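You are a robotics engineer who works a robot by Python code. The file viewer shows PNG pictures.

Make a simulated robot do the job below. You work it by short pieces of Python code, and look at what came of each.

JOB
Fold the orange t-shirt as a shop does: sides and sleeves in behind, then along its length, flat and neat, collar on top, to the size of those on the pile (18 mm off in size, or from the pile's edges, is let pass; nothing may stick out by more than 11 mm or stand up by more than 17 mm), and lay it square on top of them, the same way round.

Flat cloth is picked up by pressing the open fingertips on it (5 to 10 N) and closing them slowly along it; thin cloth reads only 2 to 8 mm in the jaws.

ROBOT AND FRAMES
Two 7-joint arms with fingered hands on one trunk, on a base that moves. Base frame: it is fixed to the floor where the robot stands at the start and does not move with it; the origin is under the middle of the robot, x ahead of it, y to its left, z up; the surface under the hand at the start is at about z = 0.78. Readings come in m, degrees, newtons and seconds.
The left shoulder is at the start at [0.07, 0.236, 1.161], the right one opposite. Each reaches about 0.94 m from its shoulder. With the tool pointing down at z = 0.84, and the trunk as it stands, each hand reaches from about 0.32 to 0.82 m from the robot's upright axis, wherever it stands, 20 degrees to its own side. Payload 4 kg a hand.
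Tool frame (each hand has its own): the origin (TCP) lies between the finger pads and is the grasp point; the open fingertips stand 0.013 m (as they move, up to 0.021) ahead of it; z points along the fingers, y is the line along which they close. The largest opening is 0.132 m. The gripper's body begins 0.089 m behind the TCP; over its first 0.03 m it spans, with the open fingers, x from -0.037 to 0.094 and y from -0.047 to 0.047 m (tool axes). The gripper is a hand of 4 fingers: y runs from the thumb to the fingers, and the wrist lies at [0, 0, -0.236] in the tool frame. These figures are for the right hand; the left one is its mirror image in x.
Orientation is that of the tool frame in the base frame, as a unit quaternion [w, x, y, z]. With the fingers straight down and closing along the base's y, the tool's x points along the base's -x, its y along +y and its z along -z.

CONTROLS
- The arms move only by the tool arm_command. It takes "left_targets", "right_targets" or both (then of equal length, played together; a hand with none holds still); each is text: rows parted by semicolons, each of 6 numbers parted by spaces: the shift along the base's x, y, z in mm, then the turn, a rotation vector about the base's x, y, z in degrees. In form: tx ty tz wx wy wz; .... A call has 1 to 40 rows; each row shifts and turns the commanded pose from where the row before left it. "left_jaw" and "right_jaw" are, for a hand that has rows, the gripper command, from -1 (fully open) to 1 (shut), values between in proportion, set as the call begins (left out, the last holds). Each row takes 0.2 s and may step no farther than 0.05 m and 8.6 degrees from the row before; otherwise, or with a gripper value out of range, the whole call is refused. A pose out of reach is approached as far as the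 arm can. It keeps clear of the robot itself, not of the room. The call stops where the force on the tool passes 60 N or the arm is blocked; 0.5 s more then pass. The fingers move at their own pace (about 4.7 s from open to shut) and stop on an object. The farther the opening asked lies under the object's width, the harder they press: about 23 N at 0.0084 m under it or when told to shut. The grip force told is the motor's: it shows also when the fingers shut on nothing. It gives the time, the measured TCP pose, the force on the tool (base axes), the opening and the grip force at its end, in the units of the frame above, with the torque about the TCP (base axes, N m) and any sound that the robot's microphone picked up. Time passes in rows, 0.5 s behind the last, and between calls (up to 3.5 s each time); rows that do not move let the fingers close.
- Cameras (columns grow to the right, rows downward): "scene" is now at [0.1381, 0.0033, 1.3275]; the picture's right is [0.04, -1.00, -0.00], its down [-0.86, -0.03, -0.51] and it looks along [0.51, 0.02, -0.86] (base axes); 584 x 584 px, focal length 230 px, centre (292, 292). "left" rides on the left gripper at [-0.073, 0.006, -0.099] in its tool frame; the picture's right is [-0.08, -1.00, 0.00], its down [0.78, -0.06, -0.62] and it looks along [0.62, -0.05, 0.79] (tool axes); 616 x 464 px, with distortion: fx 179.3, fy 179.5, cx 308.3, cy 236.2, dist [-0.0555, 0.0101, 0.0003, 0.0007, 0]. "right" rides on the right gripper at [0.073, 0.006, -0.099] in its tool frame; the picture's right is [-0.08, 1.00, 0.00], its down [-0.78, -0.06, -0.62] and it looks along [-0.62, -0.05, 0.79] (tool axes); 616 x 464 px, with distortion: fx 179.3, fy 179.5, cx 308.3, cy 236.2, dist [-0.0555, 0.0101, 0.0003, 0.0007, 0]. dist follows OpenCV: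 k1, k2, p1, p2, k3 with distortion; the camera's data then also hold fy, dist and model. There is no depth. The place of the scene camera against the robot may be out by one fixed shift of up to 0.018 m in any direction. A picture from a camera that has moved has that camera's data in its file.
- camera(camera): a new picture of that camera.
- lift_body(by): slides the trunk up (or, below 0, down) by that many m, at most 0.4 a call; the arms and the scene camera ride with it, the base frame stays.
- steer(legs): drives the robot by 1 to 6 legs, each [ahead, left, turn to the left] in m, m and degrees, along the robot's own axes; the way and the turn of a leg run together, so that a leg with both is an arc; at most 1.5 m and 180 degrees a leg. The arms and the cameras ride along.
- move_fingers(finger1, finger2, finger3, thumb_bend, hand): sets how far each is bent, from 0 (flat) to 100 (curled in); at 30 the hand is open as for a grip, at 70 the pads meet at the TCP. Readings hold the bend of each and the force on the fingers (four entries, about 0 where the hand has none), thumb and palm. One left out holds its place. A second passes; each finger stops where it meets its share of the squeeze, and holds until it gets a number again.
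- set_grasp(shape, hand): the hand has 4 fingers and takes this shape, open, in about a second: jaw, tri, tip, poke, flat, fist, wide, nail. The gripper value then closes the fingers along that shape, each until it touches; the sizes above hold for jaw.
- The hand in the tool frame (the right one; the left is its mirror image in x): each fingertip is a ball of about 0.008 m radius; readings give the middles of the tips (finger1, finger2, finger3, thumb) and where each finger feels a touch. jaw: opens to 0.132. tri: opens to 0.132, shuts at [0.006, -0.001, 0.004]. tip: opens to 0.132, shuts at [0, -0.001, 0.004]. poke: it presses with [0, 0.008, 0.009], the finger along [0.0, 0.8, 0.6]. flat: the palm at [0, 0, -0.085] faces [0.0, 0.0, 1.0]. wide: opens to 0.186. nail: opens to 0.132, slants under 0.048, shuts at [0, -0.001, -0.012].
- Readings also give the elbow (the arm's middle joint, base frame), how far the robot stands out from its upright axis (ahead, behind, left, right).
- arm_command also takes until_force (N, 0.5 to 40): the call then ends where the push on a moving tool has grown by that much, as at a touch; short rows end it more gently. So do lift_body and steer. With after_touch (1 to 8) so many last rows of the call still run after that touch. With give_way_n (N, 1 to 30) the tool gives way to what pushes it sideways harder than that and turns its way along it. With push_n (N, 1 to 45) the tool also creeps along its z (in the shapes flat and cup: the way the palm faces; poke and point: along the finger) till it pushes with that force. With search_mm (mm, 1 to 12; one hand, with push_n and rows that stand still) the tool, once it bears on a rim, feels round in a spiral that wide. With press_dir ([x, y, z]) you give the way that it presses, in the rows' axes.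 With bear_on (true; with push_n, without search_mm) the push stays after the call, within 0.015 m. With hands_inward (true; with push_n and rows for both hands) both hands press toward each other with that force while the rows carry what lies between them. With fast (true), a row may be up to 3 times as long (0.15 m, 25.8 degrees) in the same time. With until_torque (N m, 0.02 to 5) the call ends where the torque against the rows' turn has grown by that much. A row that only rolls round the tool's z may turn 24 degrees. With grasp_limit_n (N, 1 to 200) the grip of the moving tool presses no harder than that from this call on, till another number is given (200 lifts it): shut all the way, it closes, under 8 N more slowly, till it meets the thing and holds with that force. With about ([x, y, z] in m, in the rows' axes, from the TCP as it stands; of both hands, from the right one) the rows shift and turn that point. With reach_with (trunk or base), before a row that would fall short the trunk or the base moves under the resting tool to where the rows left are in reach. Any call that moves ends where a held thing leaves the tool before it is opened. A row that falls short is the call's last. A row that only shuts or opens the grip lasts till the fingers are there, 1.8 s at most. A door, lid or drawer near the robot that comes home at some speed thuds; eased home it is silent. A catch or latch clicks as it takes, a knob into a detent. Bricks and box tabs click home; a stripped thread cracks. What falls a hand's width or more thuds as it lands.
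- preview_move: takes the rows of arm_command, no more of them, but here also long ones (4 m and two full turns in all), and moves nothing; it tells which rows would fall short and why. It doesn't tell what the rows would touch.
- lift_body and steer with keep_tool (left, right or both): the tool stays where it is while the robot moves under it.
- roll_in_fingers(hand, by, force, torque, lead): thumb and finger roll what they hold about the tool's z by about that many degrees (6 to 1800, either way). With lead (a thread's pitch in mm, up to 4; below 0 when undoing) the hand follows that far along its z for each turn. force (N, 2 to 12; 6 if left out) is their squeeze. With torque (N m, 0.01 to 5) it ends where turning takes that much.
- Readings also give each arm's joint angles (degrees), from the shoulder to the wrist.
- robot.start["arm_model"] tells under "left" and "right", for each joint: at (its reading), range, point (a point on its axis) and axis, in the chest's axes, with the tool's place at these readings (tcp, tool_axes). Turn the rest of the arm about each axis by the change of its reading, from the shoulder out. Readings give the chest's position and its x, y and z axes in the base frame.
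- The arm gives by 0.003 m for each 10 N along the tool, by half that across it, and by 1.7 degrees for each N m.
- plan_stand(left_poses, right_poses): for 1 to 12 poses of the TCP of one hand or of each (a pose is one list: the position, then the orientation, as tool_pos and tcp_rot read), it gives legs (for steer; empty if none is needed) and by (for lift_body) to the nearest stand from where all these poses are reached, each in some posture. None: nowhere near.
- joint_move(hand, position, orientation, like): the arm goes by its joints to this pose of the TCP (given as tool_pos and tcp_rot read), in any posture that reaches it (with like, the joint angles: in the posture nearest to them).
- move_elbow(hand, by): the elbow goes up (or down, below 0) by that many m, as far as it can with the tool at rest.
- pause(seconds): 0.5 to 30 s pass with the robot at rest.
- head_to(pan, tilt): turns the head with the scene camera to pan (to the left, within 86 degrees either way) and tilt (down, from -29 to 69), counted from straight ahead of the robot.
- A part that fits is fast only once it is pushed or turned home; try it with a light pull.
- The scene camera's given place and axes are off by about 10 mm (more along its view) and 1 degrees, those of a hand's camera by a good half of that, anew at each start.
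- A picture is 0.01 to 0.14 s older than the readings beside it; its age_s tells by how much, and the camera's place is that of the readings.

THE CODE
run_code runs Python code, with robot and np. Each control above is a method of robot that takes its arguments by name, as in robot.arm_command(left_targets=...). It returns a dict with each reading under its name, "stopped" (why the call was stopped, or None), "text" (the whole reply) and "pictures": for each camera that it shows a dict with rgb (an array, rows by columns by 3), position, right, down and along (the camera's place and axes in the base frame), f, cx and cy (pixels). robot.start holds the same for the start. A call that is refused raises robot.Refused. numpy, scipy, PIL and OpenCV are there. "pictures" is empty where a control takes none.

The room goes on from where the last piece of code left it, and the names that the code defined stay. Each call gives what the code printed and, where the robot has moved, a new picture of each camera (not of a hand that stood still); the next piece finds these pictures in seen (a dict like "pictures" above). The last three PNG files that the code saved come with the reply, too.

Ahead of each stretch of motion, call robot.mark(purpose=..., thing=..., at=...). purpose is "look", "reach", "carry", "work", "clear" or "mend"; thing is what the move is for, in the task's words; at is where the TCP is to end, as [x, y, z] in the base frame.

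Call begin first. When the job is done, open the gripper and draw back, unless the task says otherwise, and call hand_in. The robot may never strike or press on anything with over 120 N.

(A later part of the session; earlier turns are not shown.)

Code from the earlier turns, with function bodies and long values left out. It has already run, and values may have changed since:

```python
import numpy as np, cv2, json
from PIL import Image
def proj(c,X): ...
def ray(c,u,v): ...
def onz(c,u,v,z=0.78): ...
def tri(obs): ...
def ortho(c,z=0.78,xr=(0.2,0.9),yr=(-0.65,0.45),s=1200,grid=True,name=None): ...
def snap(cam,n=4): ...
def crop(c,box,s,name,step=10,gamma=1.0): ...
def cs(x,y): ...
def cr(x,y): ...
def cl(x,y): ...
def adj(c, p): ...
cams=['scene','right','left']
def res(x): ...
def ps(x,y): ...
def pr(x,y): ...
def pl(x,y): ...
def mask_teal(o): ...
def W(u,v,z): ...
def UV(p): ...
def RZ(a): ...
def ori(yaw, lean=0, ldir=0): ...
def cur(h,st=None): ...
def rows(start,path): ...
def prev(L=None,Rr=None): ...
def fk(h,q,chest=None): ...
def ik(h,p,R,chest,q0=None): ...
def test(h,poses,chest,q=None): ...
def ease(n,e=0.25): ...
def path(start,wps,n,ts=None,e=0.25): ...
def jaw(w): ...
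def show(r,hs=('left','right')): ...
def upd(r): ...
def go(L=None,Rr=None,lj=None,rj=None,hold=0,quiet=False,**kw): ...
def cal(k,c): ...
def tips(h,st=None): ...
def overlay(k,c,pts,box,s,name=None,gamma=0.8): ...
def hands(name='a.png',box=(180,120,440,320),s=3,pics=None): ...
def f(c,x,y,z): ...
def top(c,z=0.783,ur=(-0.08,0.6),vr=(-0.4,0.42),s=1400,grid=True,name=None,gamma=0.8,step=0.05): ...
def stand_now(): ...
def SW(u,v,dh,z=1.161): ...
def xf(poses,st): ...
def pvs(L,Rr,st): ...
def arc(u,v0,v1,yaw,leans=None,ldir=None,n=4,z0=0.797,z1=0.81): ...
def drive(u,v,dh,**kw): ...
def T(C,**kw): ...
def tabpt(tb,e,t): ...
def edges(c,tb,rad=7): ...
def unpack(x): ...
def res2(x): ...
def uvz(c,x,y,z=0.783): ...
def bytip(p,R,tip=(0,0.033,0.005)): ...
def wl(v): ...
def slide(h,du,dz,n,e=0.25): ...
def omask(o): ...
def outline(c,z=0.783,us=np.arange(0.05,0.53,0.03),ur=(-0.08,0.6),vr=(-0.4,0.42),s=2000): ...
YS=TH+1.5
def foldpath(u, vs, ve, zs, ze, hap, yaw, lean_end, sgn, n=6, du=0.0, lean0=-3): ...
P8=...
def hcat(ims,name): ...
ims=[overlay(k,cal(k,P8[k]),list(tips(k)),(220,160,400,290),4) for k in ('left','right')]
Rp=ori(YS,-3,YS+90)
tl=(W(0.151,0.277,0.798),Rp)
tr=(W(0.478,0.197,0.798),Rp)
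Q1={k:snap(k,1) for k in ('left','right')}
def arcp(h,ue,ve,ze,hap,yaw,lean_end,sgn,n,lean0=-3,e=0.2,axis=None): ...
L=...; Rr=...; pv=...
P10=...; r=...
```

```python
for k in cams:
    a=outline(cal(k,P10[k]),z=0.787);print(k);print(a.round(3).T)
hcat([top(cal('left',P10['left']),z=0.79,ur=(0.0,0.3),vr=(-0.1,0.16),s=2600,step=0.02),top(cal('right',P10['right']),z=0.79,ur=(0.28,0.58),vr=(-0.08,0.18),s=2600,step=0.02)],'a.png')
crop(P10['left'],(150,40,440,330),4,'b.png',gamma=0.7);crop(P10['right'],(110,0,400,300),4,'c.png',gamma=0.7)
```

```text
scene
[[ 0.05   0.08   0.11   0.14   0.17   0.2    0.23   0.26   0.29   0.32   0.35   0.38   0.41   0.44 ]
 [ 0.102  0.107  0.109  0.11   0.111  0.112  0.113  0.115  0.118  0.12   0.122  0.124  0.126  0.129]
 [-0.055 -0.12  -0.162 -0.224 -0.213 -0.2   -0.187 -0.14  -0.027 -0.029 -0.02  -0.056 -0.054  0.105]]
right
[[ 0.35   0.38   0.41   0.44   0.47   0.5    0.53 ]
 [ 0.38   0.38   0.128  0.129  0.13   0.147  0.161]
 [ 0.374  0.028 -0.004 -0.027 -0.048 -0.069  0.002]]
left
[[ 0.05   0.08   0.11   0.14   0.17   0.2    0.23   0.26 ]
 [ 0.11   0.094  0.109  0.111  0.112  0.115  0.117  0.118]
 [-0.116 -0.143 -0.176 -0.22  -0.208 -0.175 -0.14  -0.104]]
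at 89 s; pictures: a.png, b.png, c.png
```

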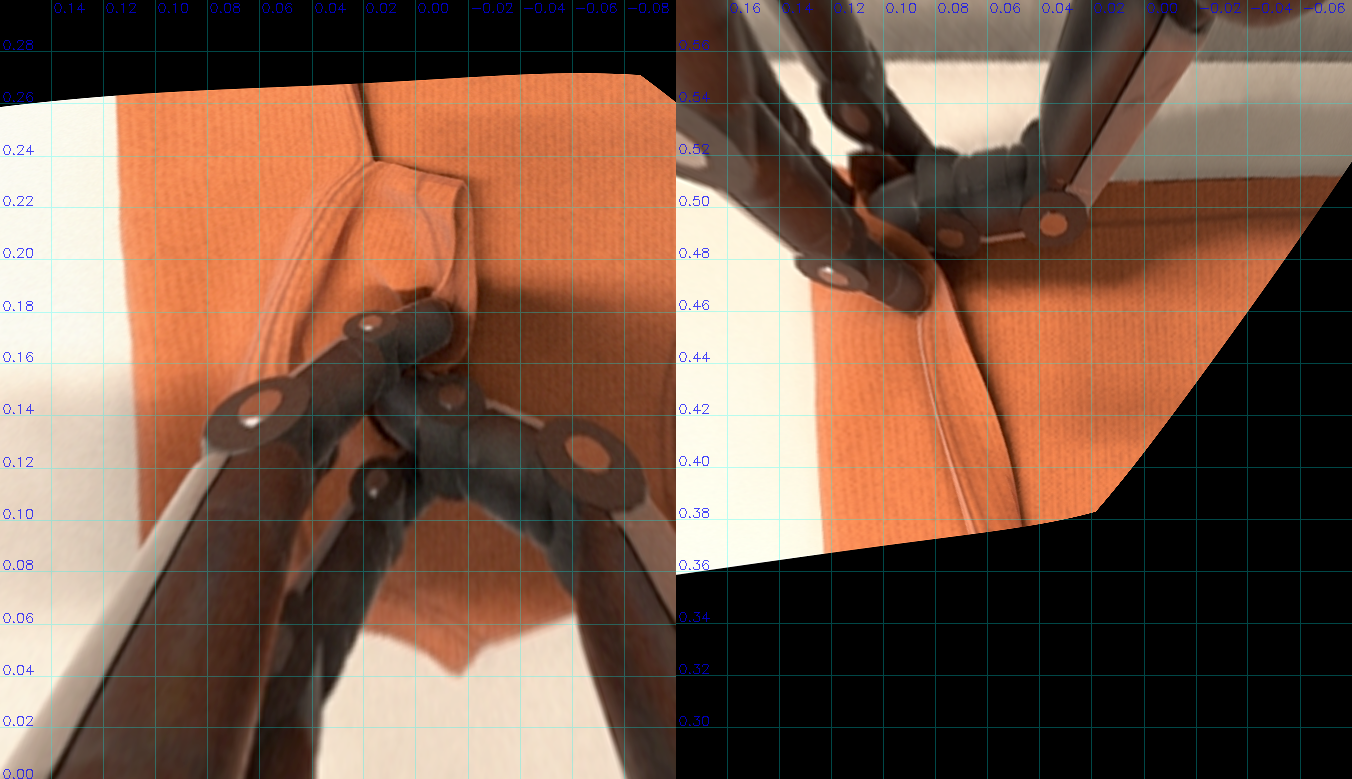

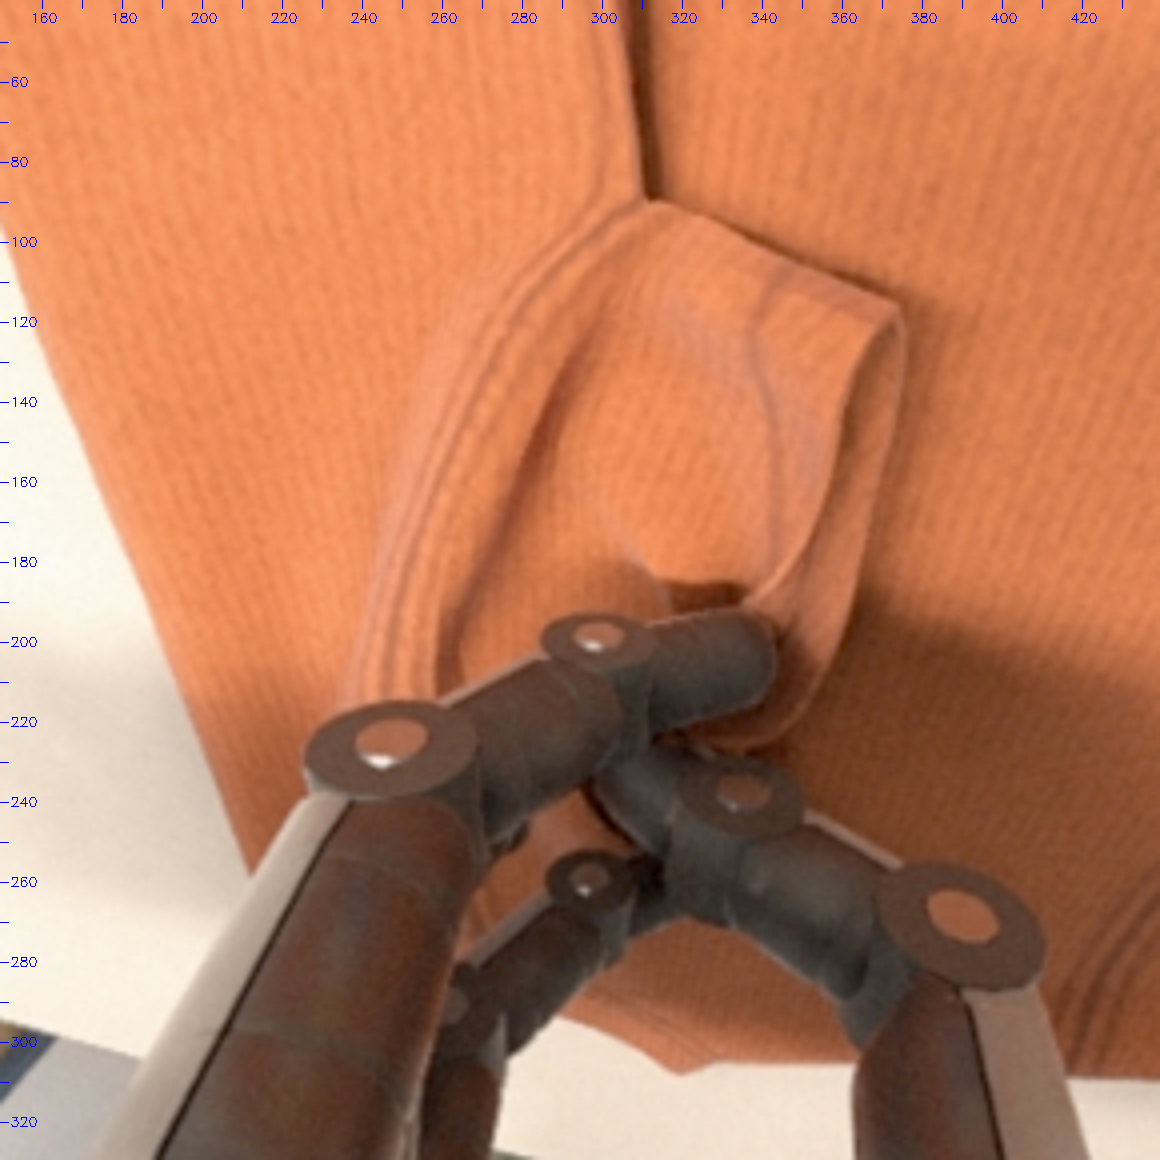

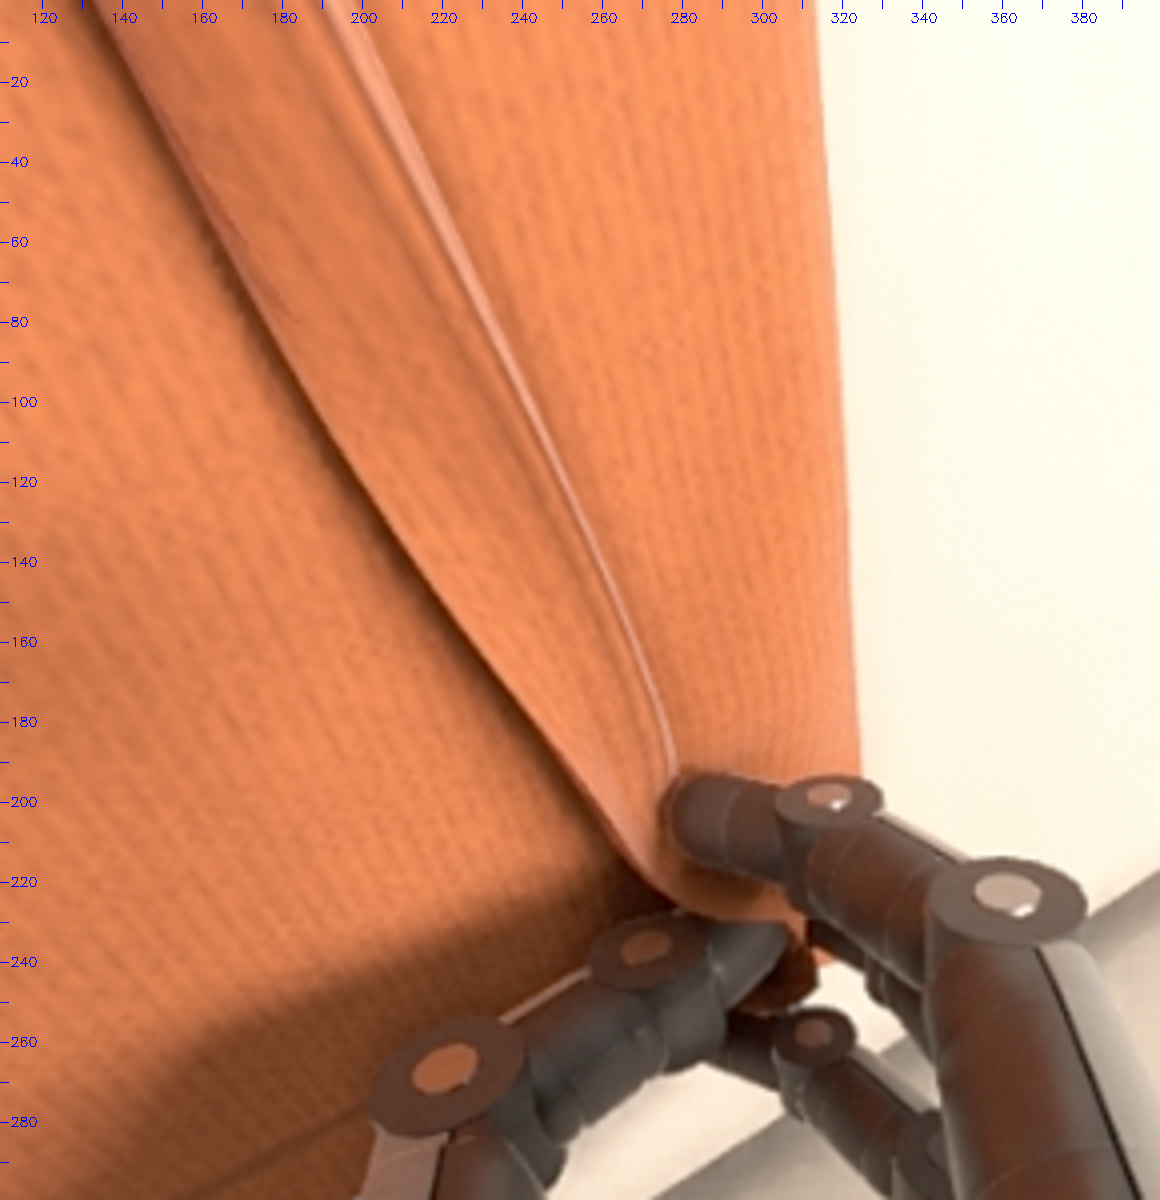

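```python
o9=YS+90
L=path(cur('left'),[(W(0.160,0.06,0.858),ori(YS,8,o9)),(W(0.157,0.15,0.872),ori(YS,8,o9)),(W(0.159,0.09,0.852),ori(YS,14,o9)),(W(0.160,0.058,0.812),ori(YS,18,o9))],22,ts=[0,0.25,0.52,0.78,1],e=0.15)
Rr=path(cur('right'),[(W(0.481,0.125,0.826),ori(YS,36,o9)),(W(0.479,0.170,0.828),ori(YS,30,o9)),(W(0.480,0.146,0.826),ori(YS,40,o9)),(W(0.481,0.133,0.814),ori(YS,45,o9))],22,ts=[0,0.25,0.52,0.78,1],e=0.15)
pv=prev(L,Rr);print(pv['text'][:200])
def report(P,z=0.787):
    for k in cams:
        a=outline(cal(k,P[k]),z=z);print(k);print(a.round(3).T)
if pv['text'].startswith('every'):
    robot.mark(purpose='mend',thing='lay the left side again at the right width',at=list(map(float,Rr[-1][0])))
    r=go(L,Rr)
    P11={k:snap(k,3) for k in cams};top(cal('scene',P11['scene']),name='c.png');hands('b.png',pics={k:P11[k] for k in ('left','right')});report(P11)
```

```text
left hand would fall short: row 22 (row 22: joint 2, 5 at its end (1 is at the shoulder); short by 0.004 m and 1.0 degrees; the last pose is in reach with the trunk moved by 0.2 m; with reach_with the
at 89 s; pictures: scene
```

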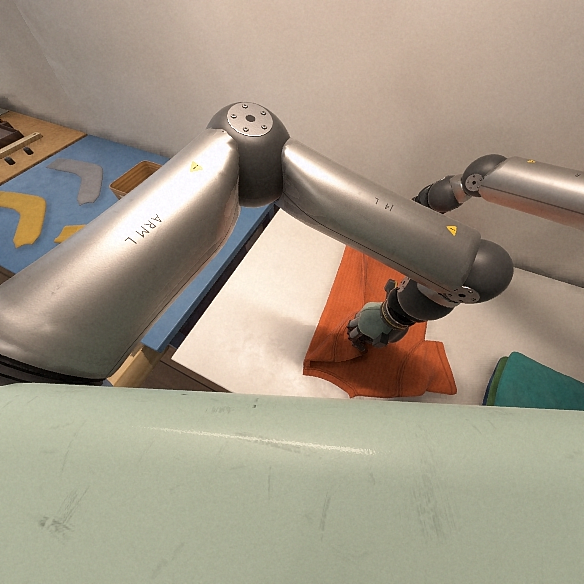

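```python
L=path(cur('left'),[(W(0.160,0.06,0.858),ori(YS,8,o9)),(W(0.157,0.15,0.872),ori(YS,8,o9)),(W(0.159,0.09,0.852),ori(YS,10,o9)),(W(0.160,0.058,0.812),ori(YS,10,o9))],22,ts=[0,0.25,0.52,0.78,1],e=0.15)
pv=prev(L,Rr);print(pv['text'][:200])
if pv['text'].startswith('every'):
    robot.mark(purpose='mend',thing='lay the left side again at the right width',at=list(map(float,Rr[-1][0])))
    r=go(L,Rr)
    P11={k:snap(k,3) for k in cams};top(cal('scene',P11['scene']),name='c.png');hands('b.png',pics={k:P11[k] for k in ('left','right')});report(P11)
```

```text
every row is in reach
left fingertips at the last pose, as now bent (base frame): [[0.534, 0.037, 0.811], [0.515, 0.065, 0.805], [0.489, 0.044, 0.81], [0.513, 0.05, 0.812]]
right fingertips at the las
t 94.3 stopped: None
  left [0.513  0.0507 0.8123] uv [0.16   0.0568] F [0.2, -0.5, -0.2] w 0.0 g 23.6 ff [0.0, 0.1, 0.0, 0.1, 0.0, 0.0] q [ 111  -19 -112  105  -68   14  -80]
  right [0.8429 0.0729 0.8142] uv [0.4816 0.1335] F [0.3, 0.8, -0.1] w 0.0 g 23.5 ff [0.1, 0.0, 0.1, 0.0, 0.0, 0.0] q [  84   47 -102   83  -34   21   63]
scene
[[ 0.05   0.08   0.11   0.14   0.17   0.2    0.23   0.26   0.29   0.32   0.35   0.38   0.41   0.44 ]
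 [ 0.098  0.105  0.109  0.114  0.118  0.122  0.124  0.128  0.132  0.136  0.14   0.142  0.145  0.151]
 [-0.056 -0.12  -0.162 -0.224 -0.214 -0.2   -0.187 -0.14  -0.14  -0.138 -0.136  0.029  0.039  0.104]]
right
[[ 0.35   0.38   0.41   0.44   0.47   0.5    0.53 ]
 [ 0.382  0.383  0.382  0.382  0.153  0.188  0.214]
 [ 0.376  0.073  0.039  0.018 -0.002 -0.021  0.041]]
left
[[ 0.05   0.08   0.11   0.14   0.17   0.2    0.23   0.26 ]
 [ 0.162  0.146  0.126  0.126  0.117  0.122  0.126  0.128]
 [-0.075 -0.147 -0.181 -0.186 -0.154 -0.12  -0.087 -0.052]]
at 94 s; pictures: scene, right, left, c.png, b.png
```

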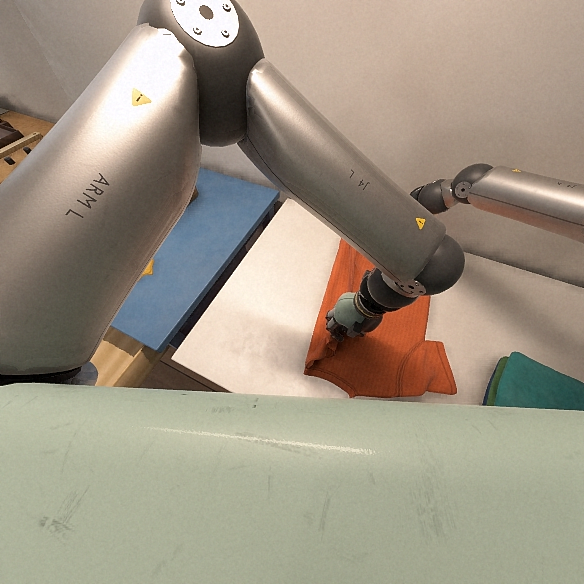

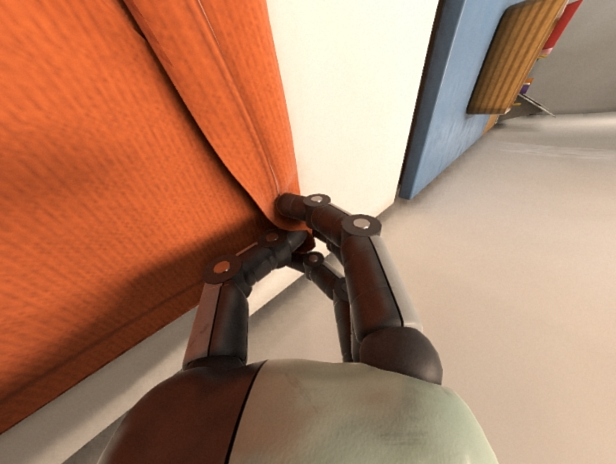

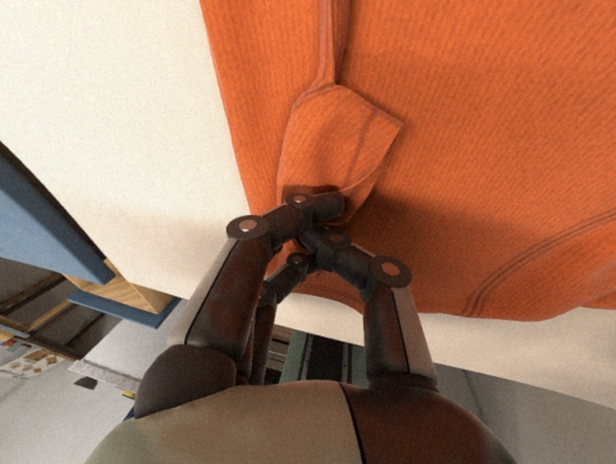

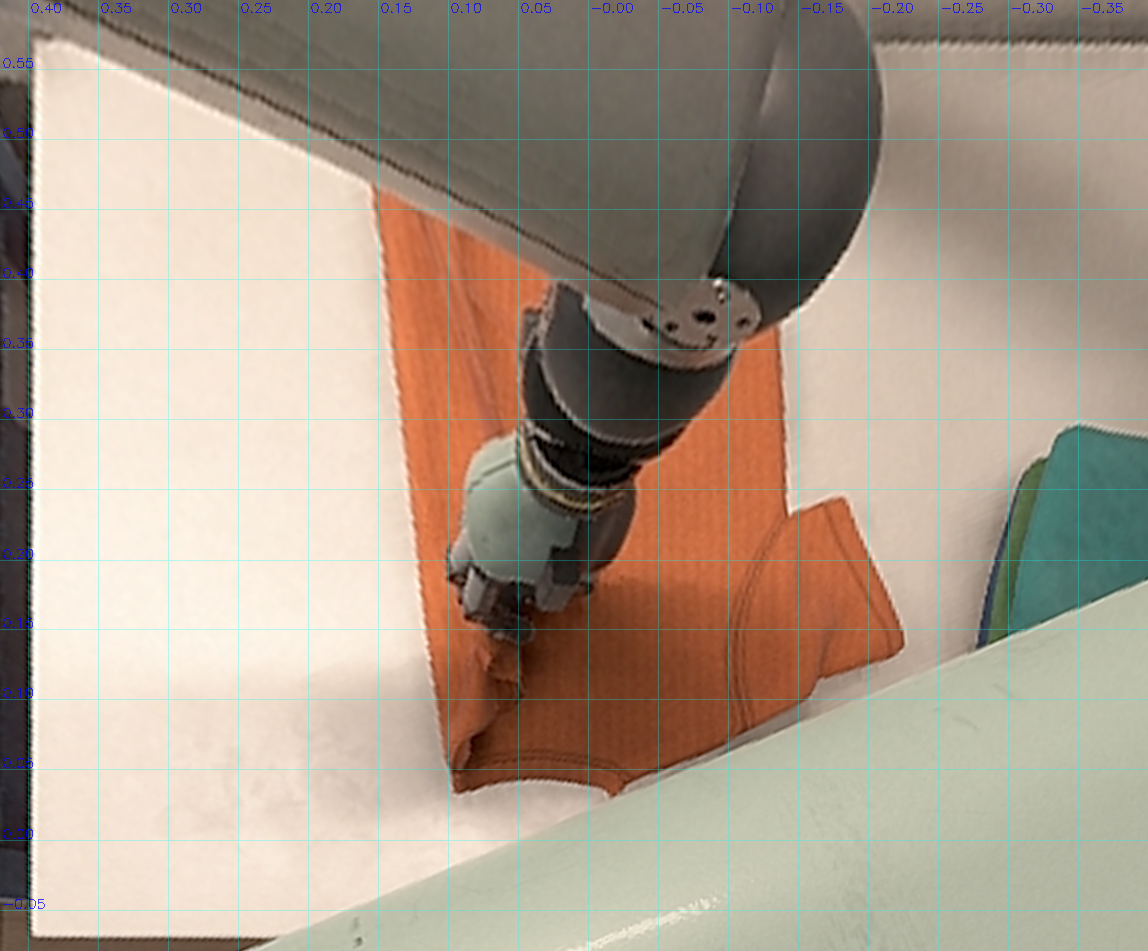

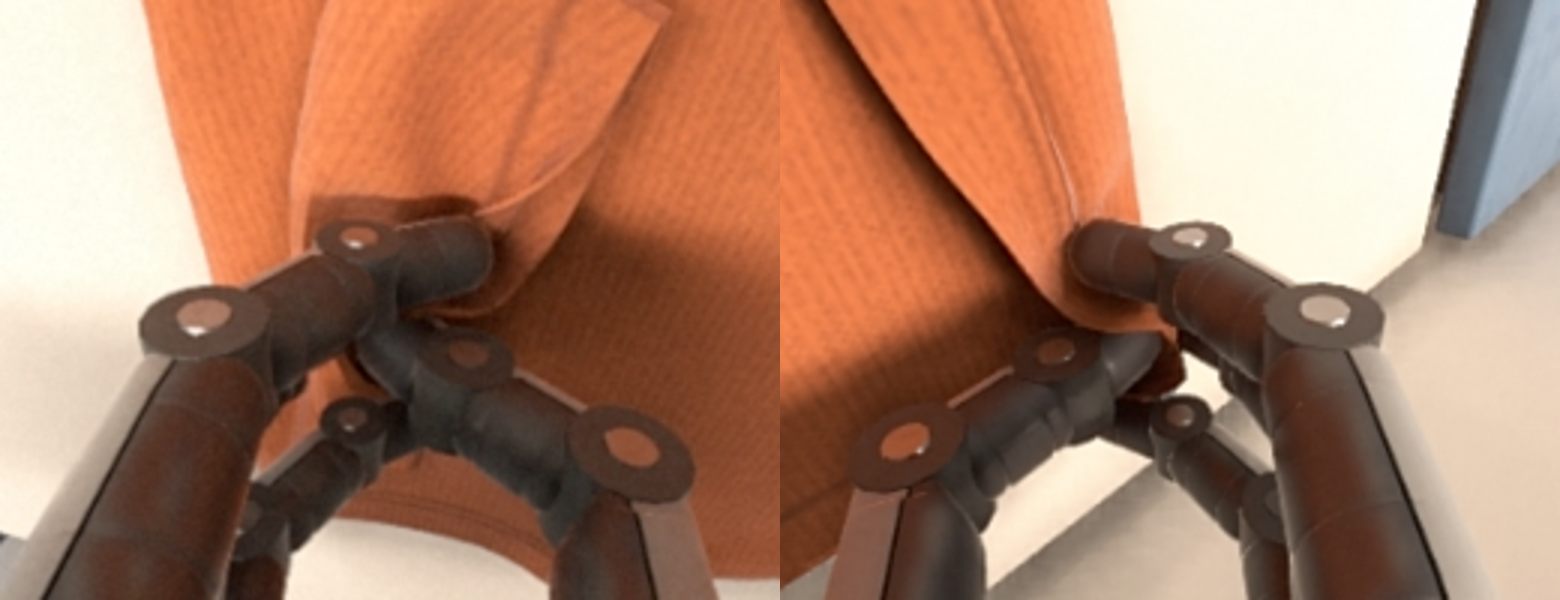

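```python
L=path(cur('left'),[(W(0.158,0.10,0.865),ori(YS,8,o9)),(W(0.155,0.19,0.875),ori(YS,3,o9)),(W(0.152,0.270,0.826),ori(YS,0,o9))],15,ts=[0,0.25,0.6,1],e=0.2)
Rr=path(cur('right'),[(W(0.481,0.143,0.822),ori(YS,40,o9)),(W(0.479,0.168,0.826),ori(YS,28,o9)),(W(0.478,0.190,0.815),ori(YS,14,o9))],15,ts=[0,0.25,0.6,1],e=0.2)
pv=prev(L,Rr);print(pv['text'][:200])
if pv['text'].startswith('every'):
    r=go(L,Rr)
    P12={k:snap(k,3) for k in cams};top(cal('scene',P12['scene']),name='c.png');hands('b.png',pics={k:P12[k] for k in ('left','right')});report(P12,0.783)
```

```text
every row is in reach
left fingertips at the last pose, as now bent (base frame): [[0.562, 0.249, 0.826], [0.542, 0.275, 0.816], [0.516, 0.255, 0.825], [0.54, 0.262, 0.826]]
right fingertips at the la
t 98.3 stopped: None
  left [0.5405 0.2628 0.8254] uv [0.1519 0.2705] F [0.3, -0.7, -0.2] w 0.0 g 23.2 ff [0.0, 0.1, 0.0, 0.0, 0.0, 0.0] q [ 113   24 -121  125  -61    5 -104]
  right [0.848  0.1286 0.8146] uv [0.4774 0.1892] F [-0.1, 0.5, -0.1] w 0.0 g 23.1 ff [0.0, 0.0, 0.0, 0.0, 0.0, 0.0] q [  96   18 -110   64  -62   18   71]
scene
[[ 0.05   0.08   0.11   0.14   0.17   0.2    0.23   0.26   0.29   0.32   0.35   0.38   0.41   0.44   0.47   0.5    0.53 ]
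 [ 0.126  0.201  0.244  0.264  0.338  0.251  0.29   0.346  0.349  0.391  0.386  0.207  0.201  0.193  0.18   0.192  0.148]
 [-0.049 -0.116 -0.163 -0.226 -0.216 -0.202 -0.187 -0.138 -0.138 -0.136 -0.135 -0.134 -0.132 -0.131 -0.132 -0.13  -0.124]]
right
[[ 0.38   0.41   0.44   0.47   0.5    0.53 ]
 [ 0.201  0.194  0.186  0.173  0.229  0.249]
 [ 0.068  0.037  0.007 -0.021 -0.049  0.089]]
left
[[ 0.05   0.08   0.11   0.14   0.17   0.2    0.23   0.26 ]
 [ 0.346  0.193  0.222  0.242  0.258  0.24   0.22   0.212]
 [-0.037 -0.132 -0.099 -0.057 -0.017  0.025  0.066  0.111]]
at 98 s; pictures: scene, right, left, c.png, b.png
```

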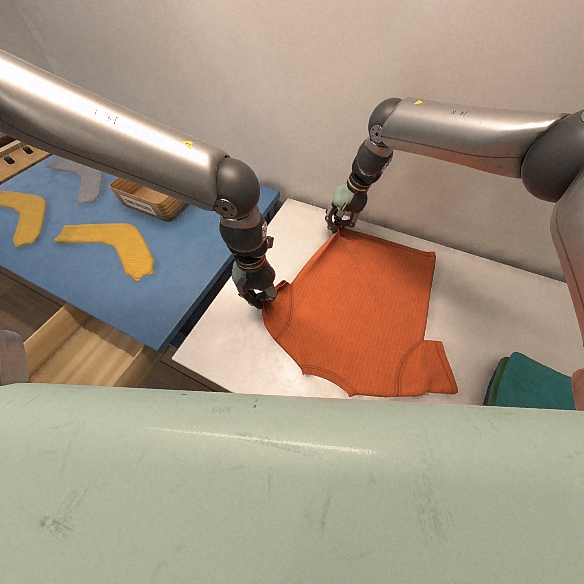

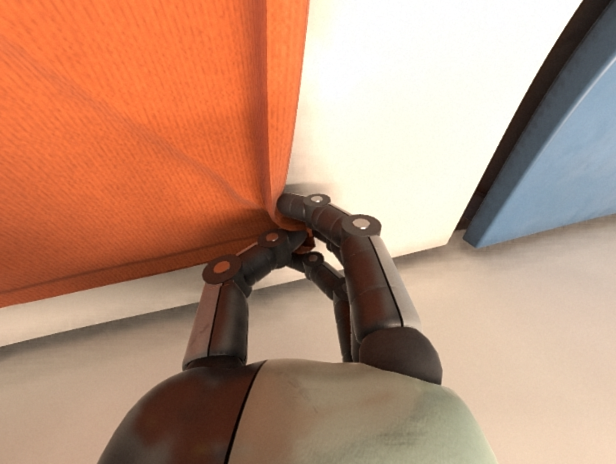

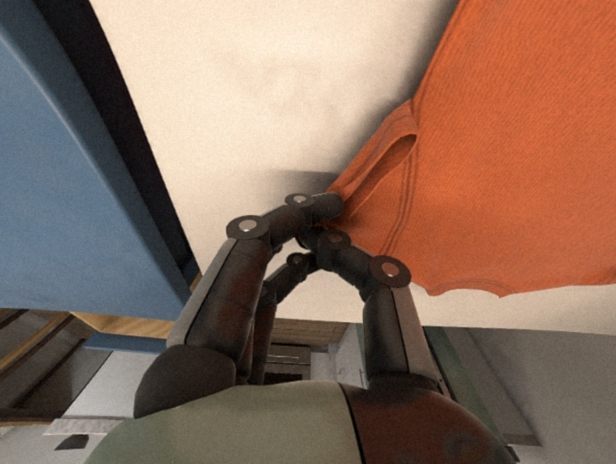

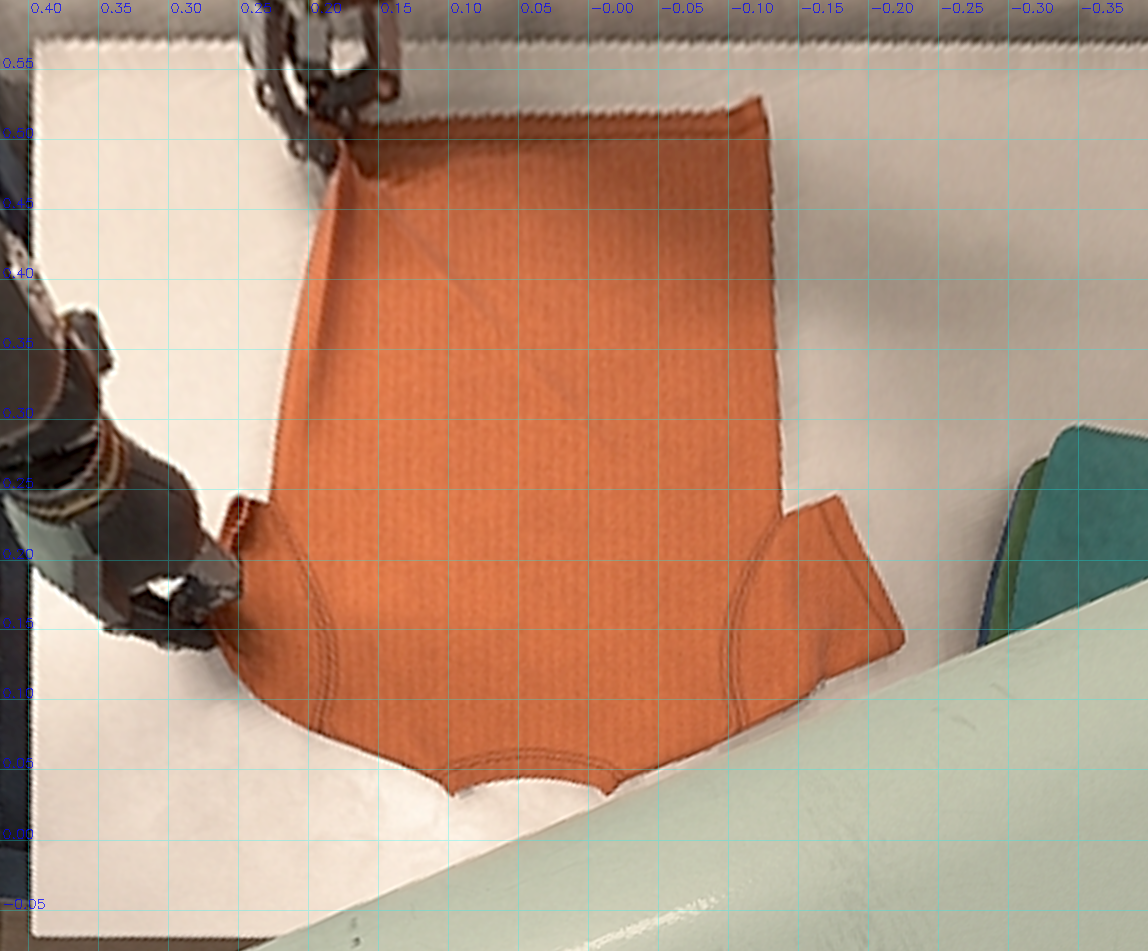

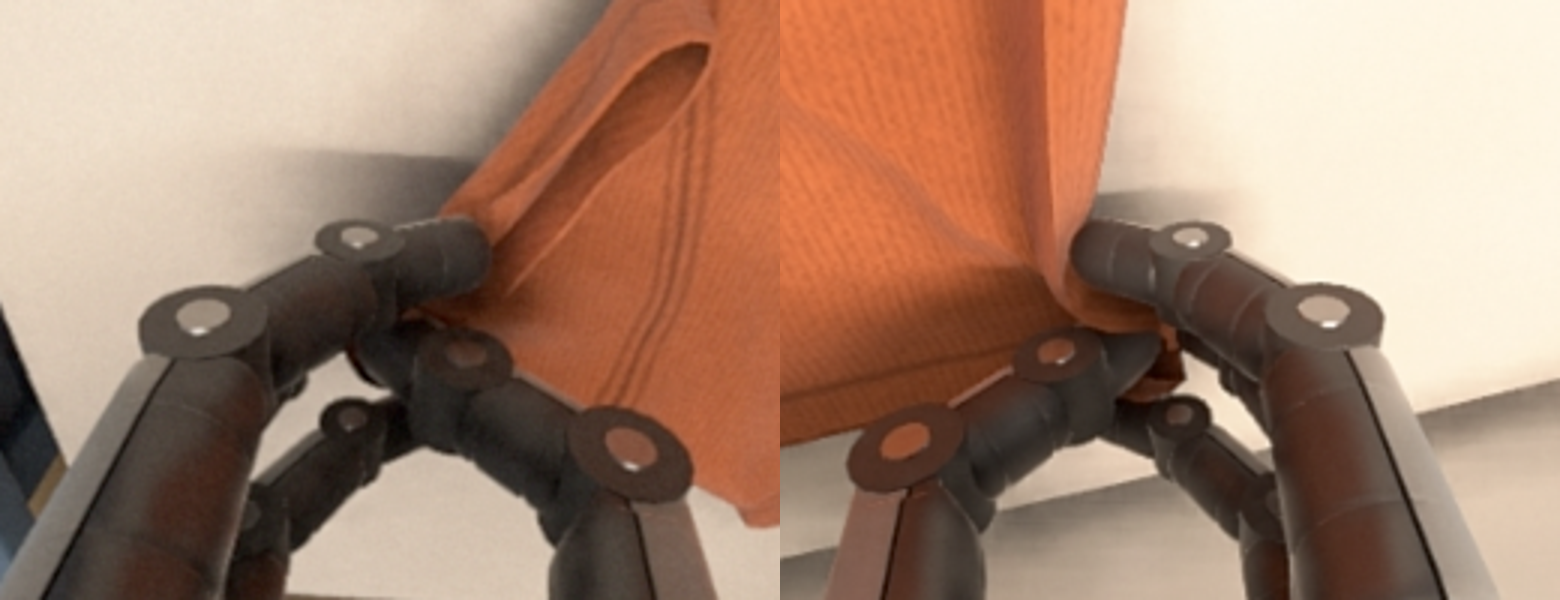

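```python
L=path(cur('left'),[(W(0.154,0.215,0.865),ori(YS,2,o9)),(W(0.156,0.15,0.880),ori(YS,5,o9)),(W(0.157,0.10,0.858),ori(YS,8,o9)),(W(0.158,0.066,0.812),ori(YS,10,o9))],18,ts=[0,0.28,0.54,0.77,1],e=0.2)
Rr=path(cur('right'),[(W(0.478,0.178,0.825),ori(YS,22,o9)),(W(0.479,0.160,0.829),ori(YS,31,o9)),(W(0.480,0.143,0.825),ori(YS,39,o9)),(W(0.481,0.130,0.814),ori(YS,45,o9))],18,ts=[0,0.28,0.54,0.77,1],e=0.2)
pv=prev(L,Rr);print(pv['text'][:200])
if pv['text'].startswith('every'):
    robot.mark(purpose='work',thing='fold the left side and sleeve in',at=list(map(float,Rr[-1][0])))
    r=go(L,Rr)
    P13={k:snap(k,3) for k in cams};top(cal('scene',P13['scene']),name='c.png');hands('b.png',pics={k:P13[k] for k in ('left','right')});report(P13)
```

```text
every row is in reach
left fingertips at the last pose, as now bent (base frame): [[0.533, 0.046, 0.811], [0.514, 0.073, 0.805], [0.488, 0.053, 0.81], [0.512, 0.059, 0.813]]
right fingertips at the la
t 103.0 stopped: None
  left [0.5117 0.06   0.8121] uv [0.1572 0.0658] F [0.2, -0.4, -0.2] w 0.0 g 22.8 ff [0.1, 0.1, 0.0, 0.0, 0.0, 0.0] q [ 110  -17 -112  107  -68   12  -80]
  right [0.8412 0.07   0.8141] uv [0.4805 0.1303] F [0.3, 0.5, 0.4] w 0.0 g 23.0 ff [0.0, 0.1, 0.0, 0.0, 0.1, 0.1] q [  83   47 -101   84  -34   20   63]
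scene
[[ 0.05   0.08   0.11   0.14   0.17   0.2    0.23   0.26   0.29   0.32   0.35   0.38   0.41 ]
 [ 0.12   0.154  0.151  0.144  0.144  0.145  0.146  0.147  0.148  0.149  0.148  0.147  0.146]
 [-0.049 -0.116 -0.163 -0.224 -0.213 -0.198 -0.184 -0.137 -0.136 -0.135 -0.134 -0.132  0.076]]
right
[[ 0.35   0.38   0.41   0.44   0.47   0.5    0.53 ]
 [ 0.381  0.383  0.149  0.148  0.154  0.186  0.21 ]
 [ 0.378  0.064  0.035  0.014 -0.007 -0.026  0.036]]
left
[[ 0.05   0.08   0.11   0.14   0.17   0.2    0.23   0.26 ]
 [ 0.169  0.153  0.138  0.148  0.145  0.146  0.147  0.149]
 [-0.064 -0.126 -0.175 -0.179 -0.146 -0.112 -0.079 -0.042]]
at 103 s; pictures: scene, right, left, c.png, b.png
```

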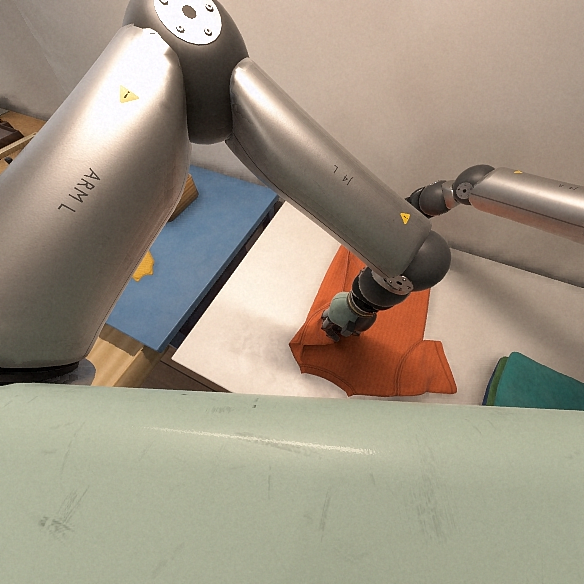

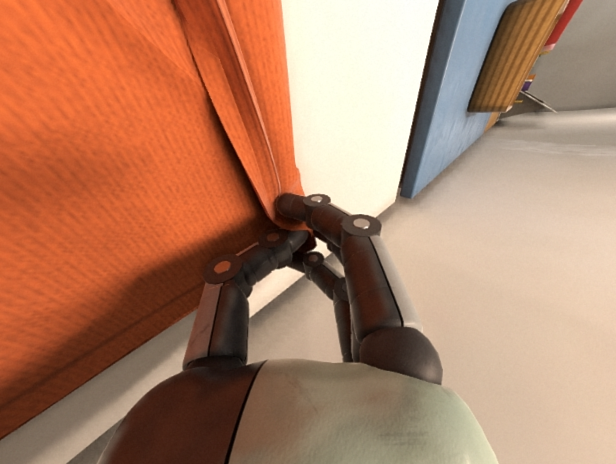

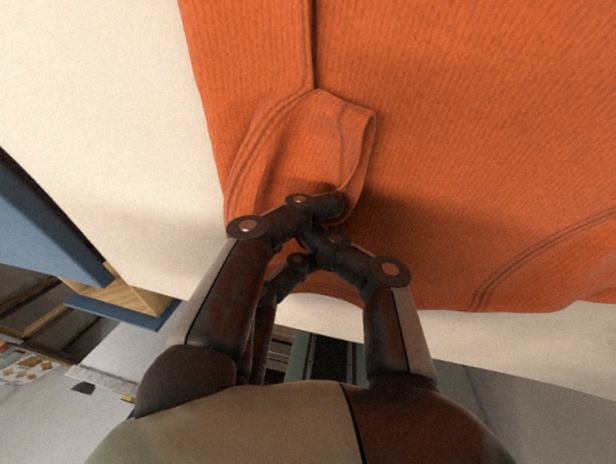

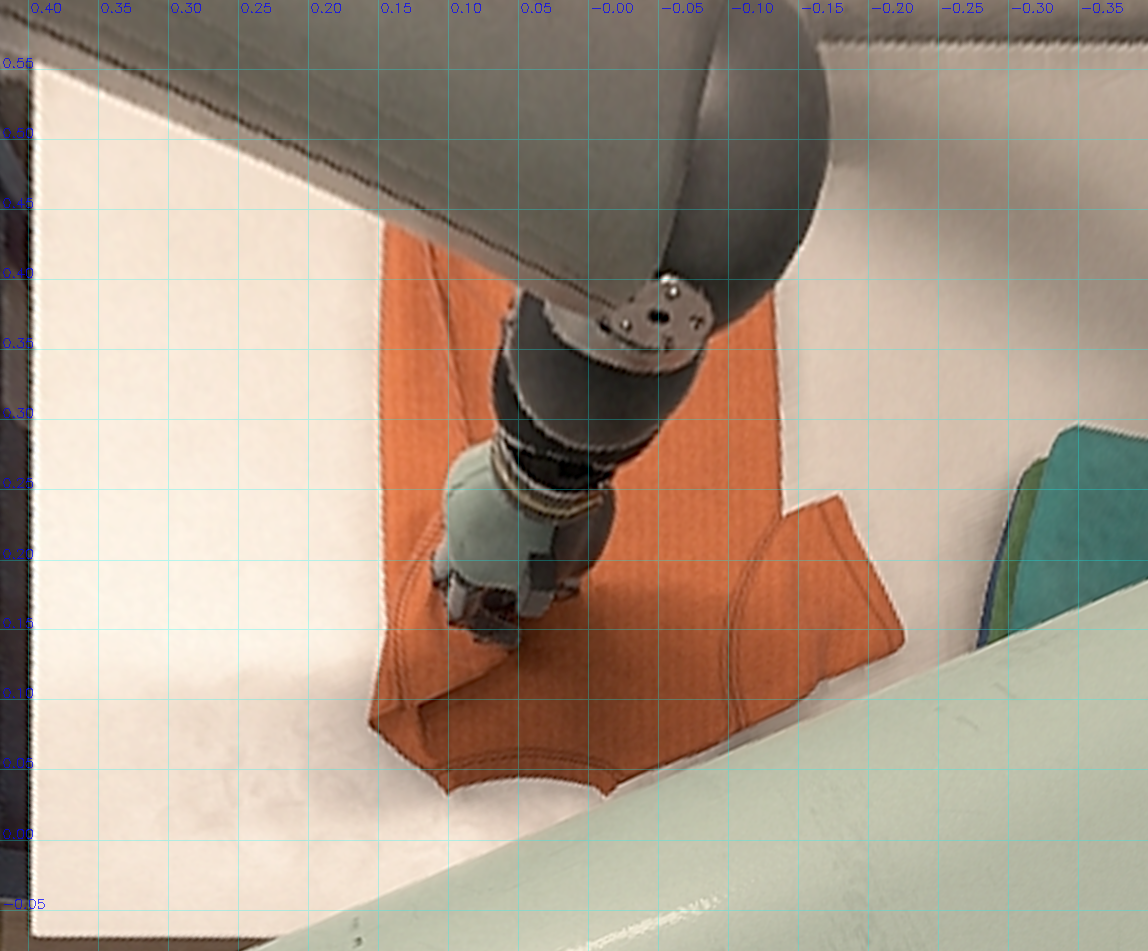

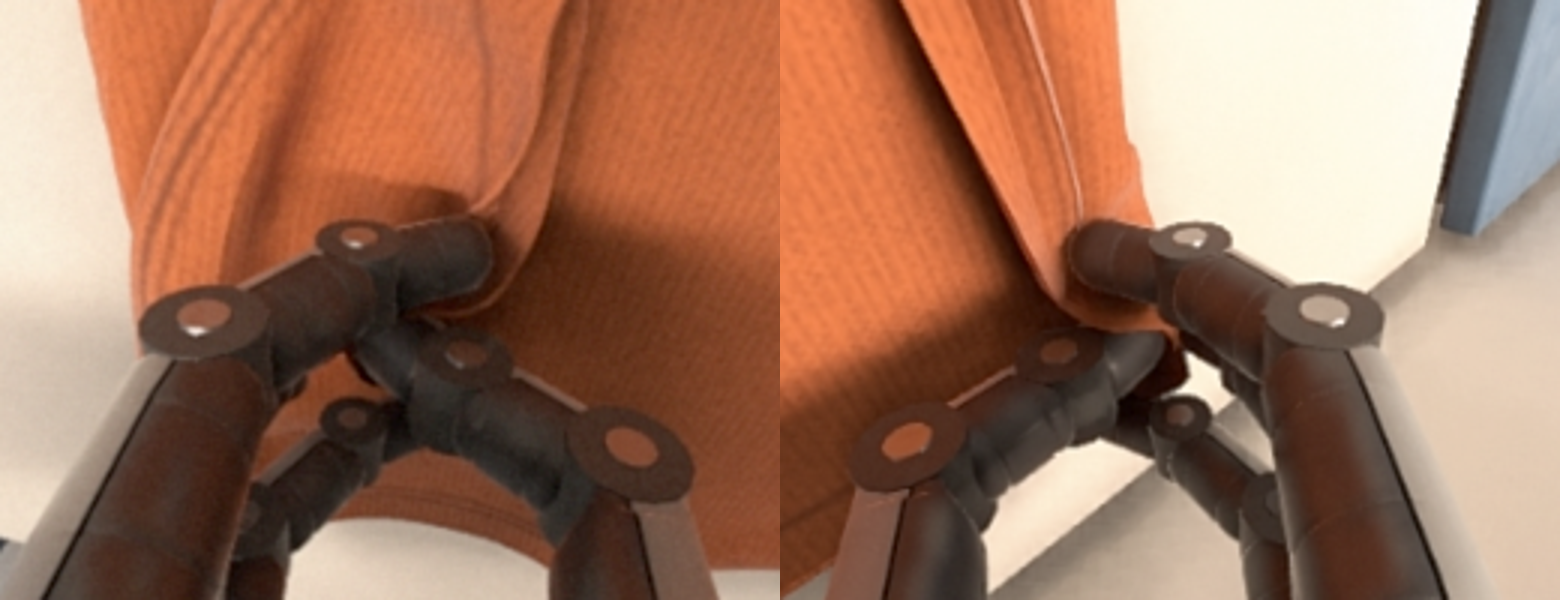

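```python
r=go(path(cur('left'),[(W(0.157,0.057,0.810),ori(YS,8,o9))],3),None,quiet=True)
L=path(cur('left'),[(W(0.158,0.027,0.809),ori(YS,0,o9))],8,e=0);Rr=path(cur('right'),[(W(0.481,0.105,0.820),ori(YS,40,o9))],8,e=0)
r=go(L,Rr,jaw(0.04),jaw(0.036))
P14={k:snap(k,3) for k in cams};top(cal('scene',P14['scene']),name='c.png');hands('b.png',pics={k:P14[k] for k in ('left','right')})
```

```text
t 106.1 stopped: None
  left [0.5056 0.0222 0.8086] uv [0.1574 0.0275] F [-0.1, -0.2, -0.2] w 0.0403 g 0.0 ff [0.0, 0.1, 0.1, 0.0, 0.1, 0.0] q [ 107  -13 -110  108  -62    9  -80]
  right [0.8382 0.0452 0.8198] uv [0.4816 0.1054] F [0.5, 0.5, -0.4] w 0.0353 g 0.0 ff [0.1, 0.0, 0.0, 0.0, 0.0, 0.0] q [  86   49 -102   85  -40   19   63]
at 106 s; pictures: scene, right, left, c.png, b.png
```

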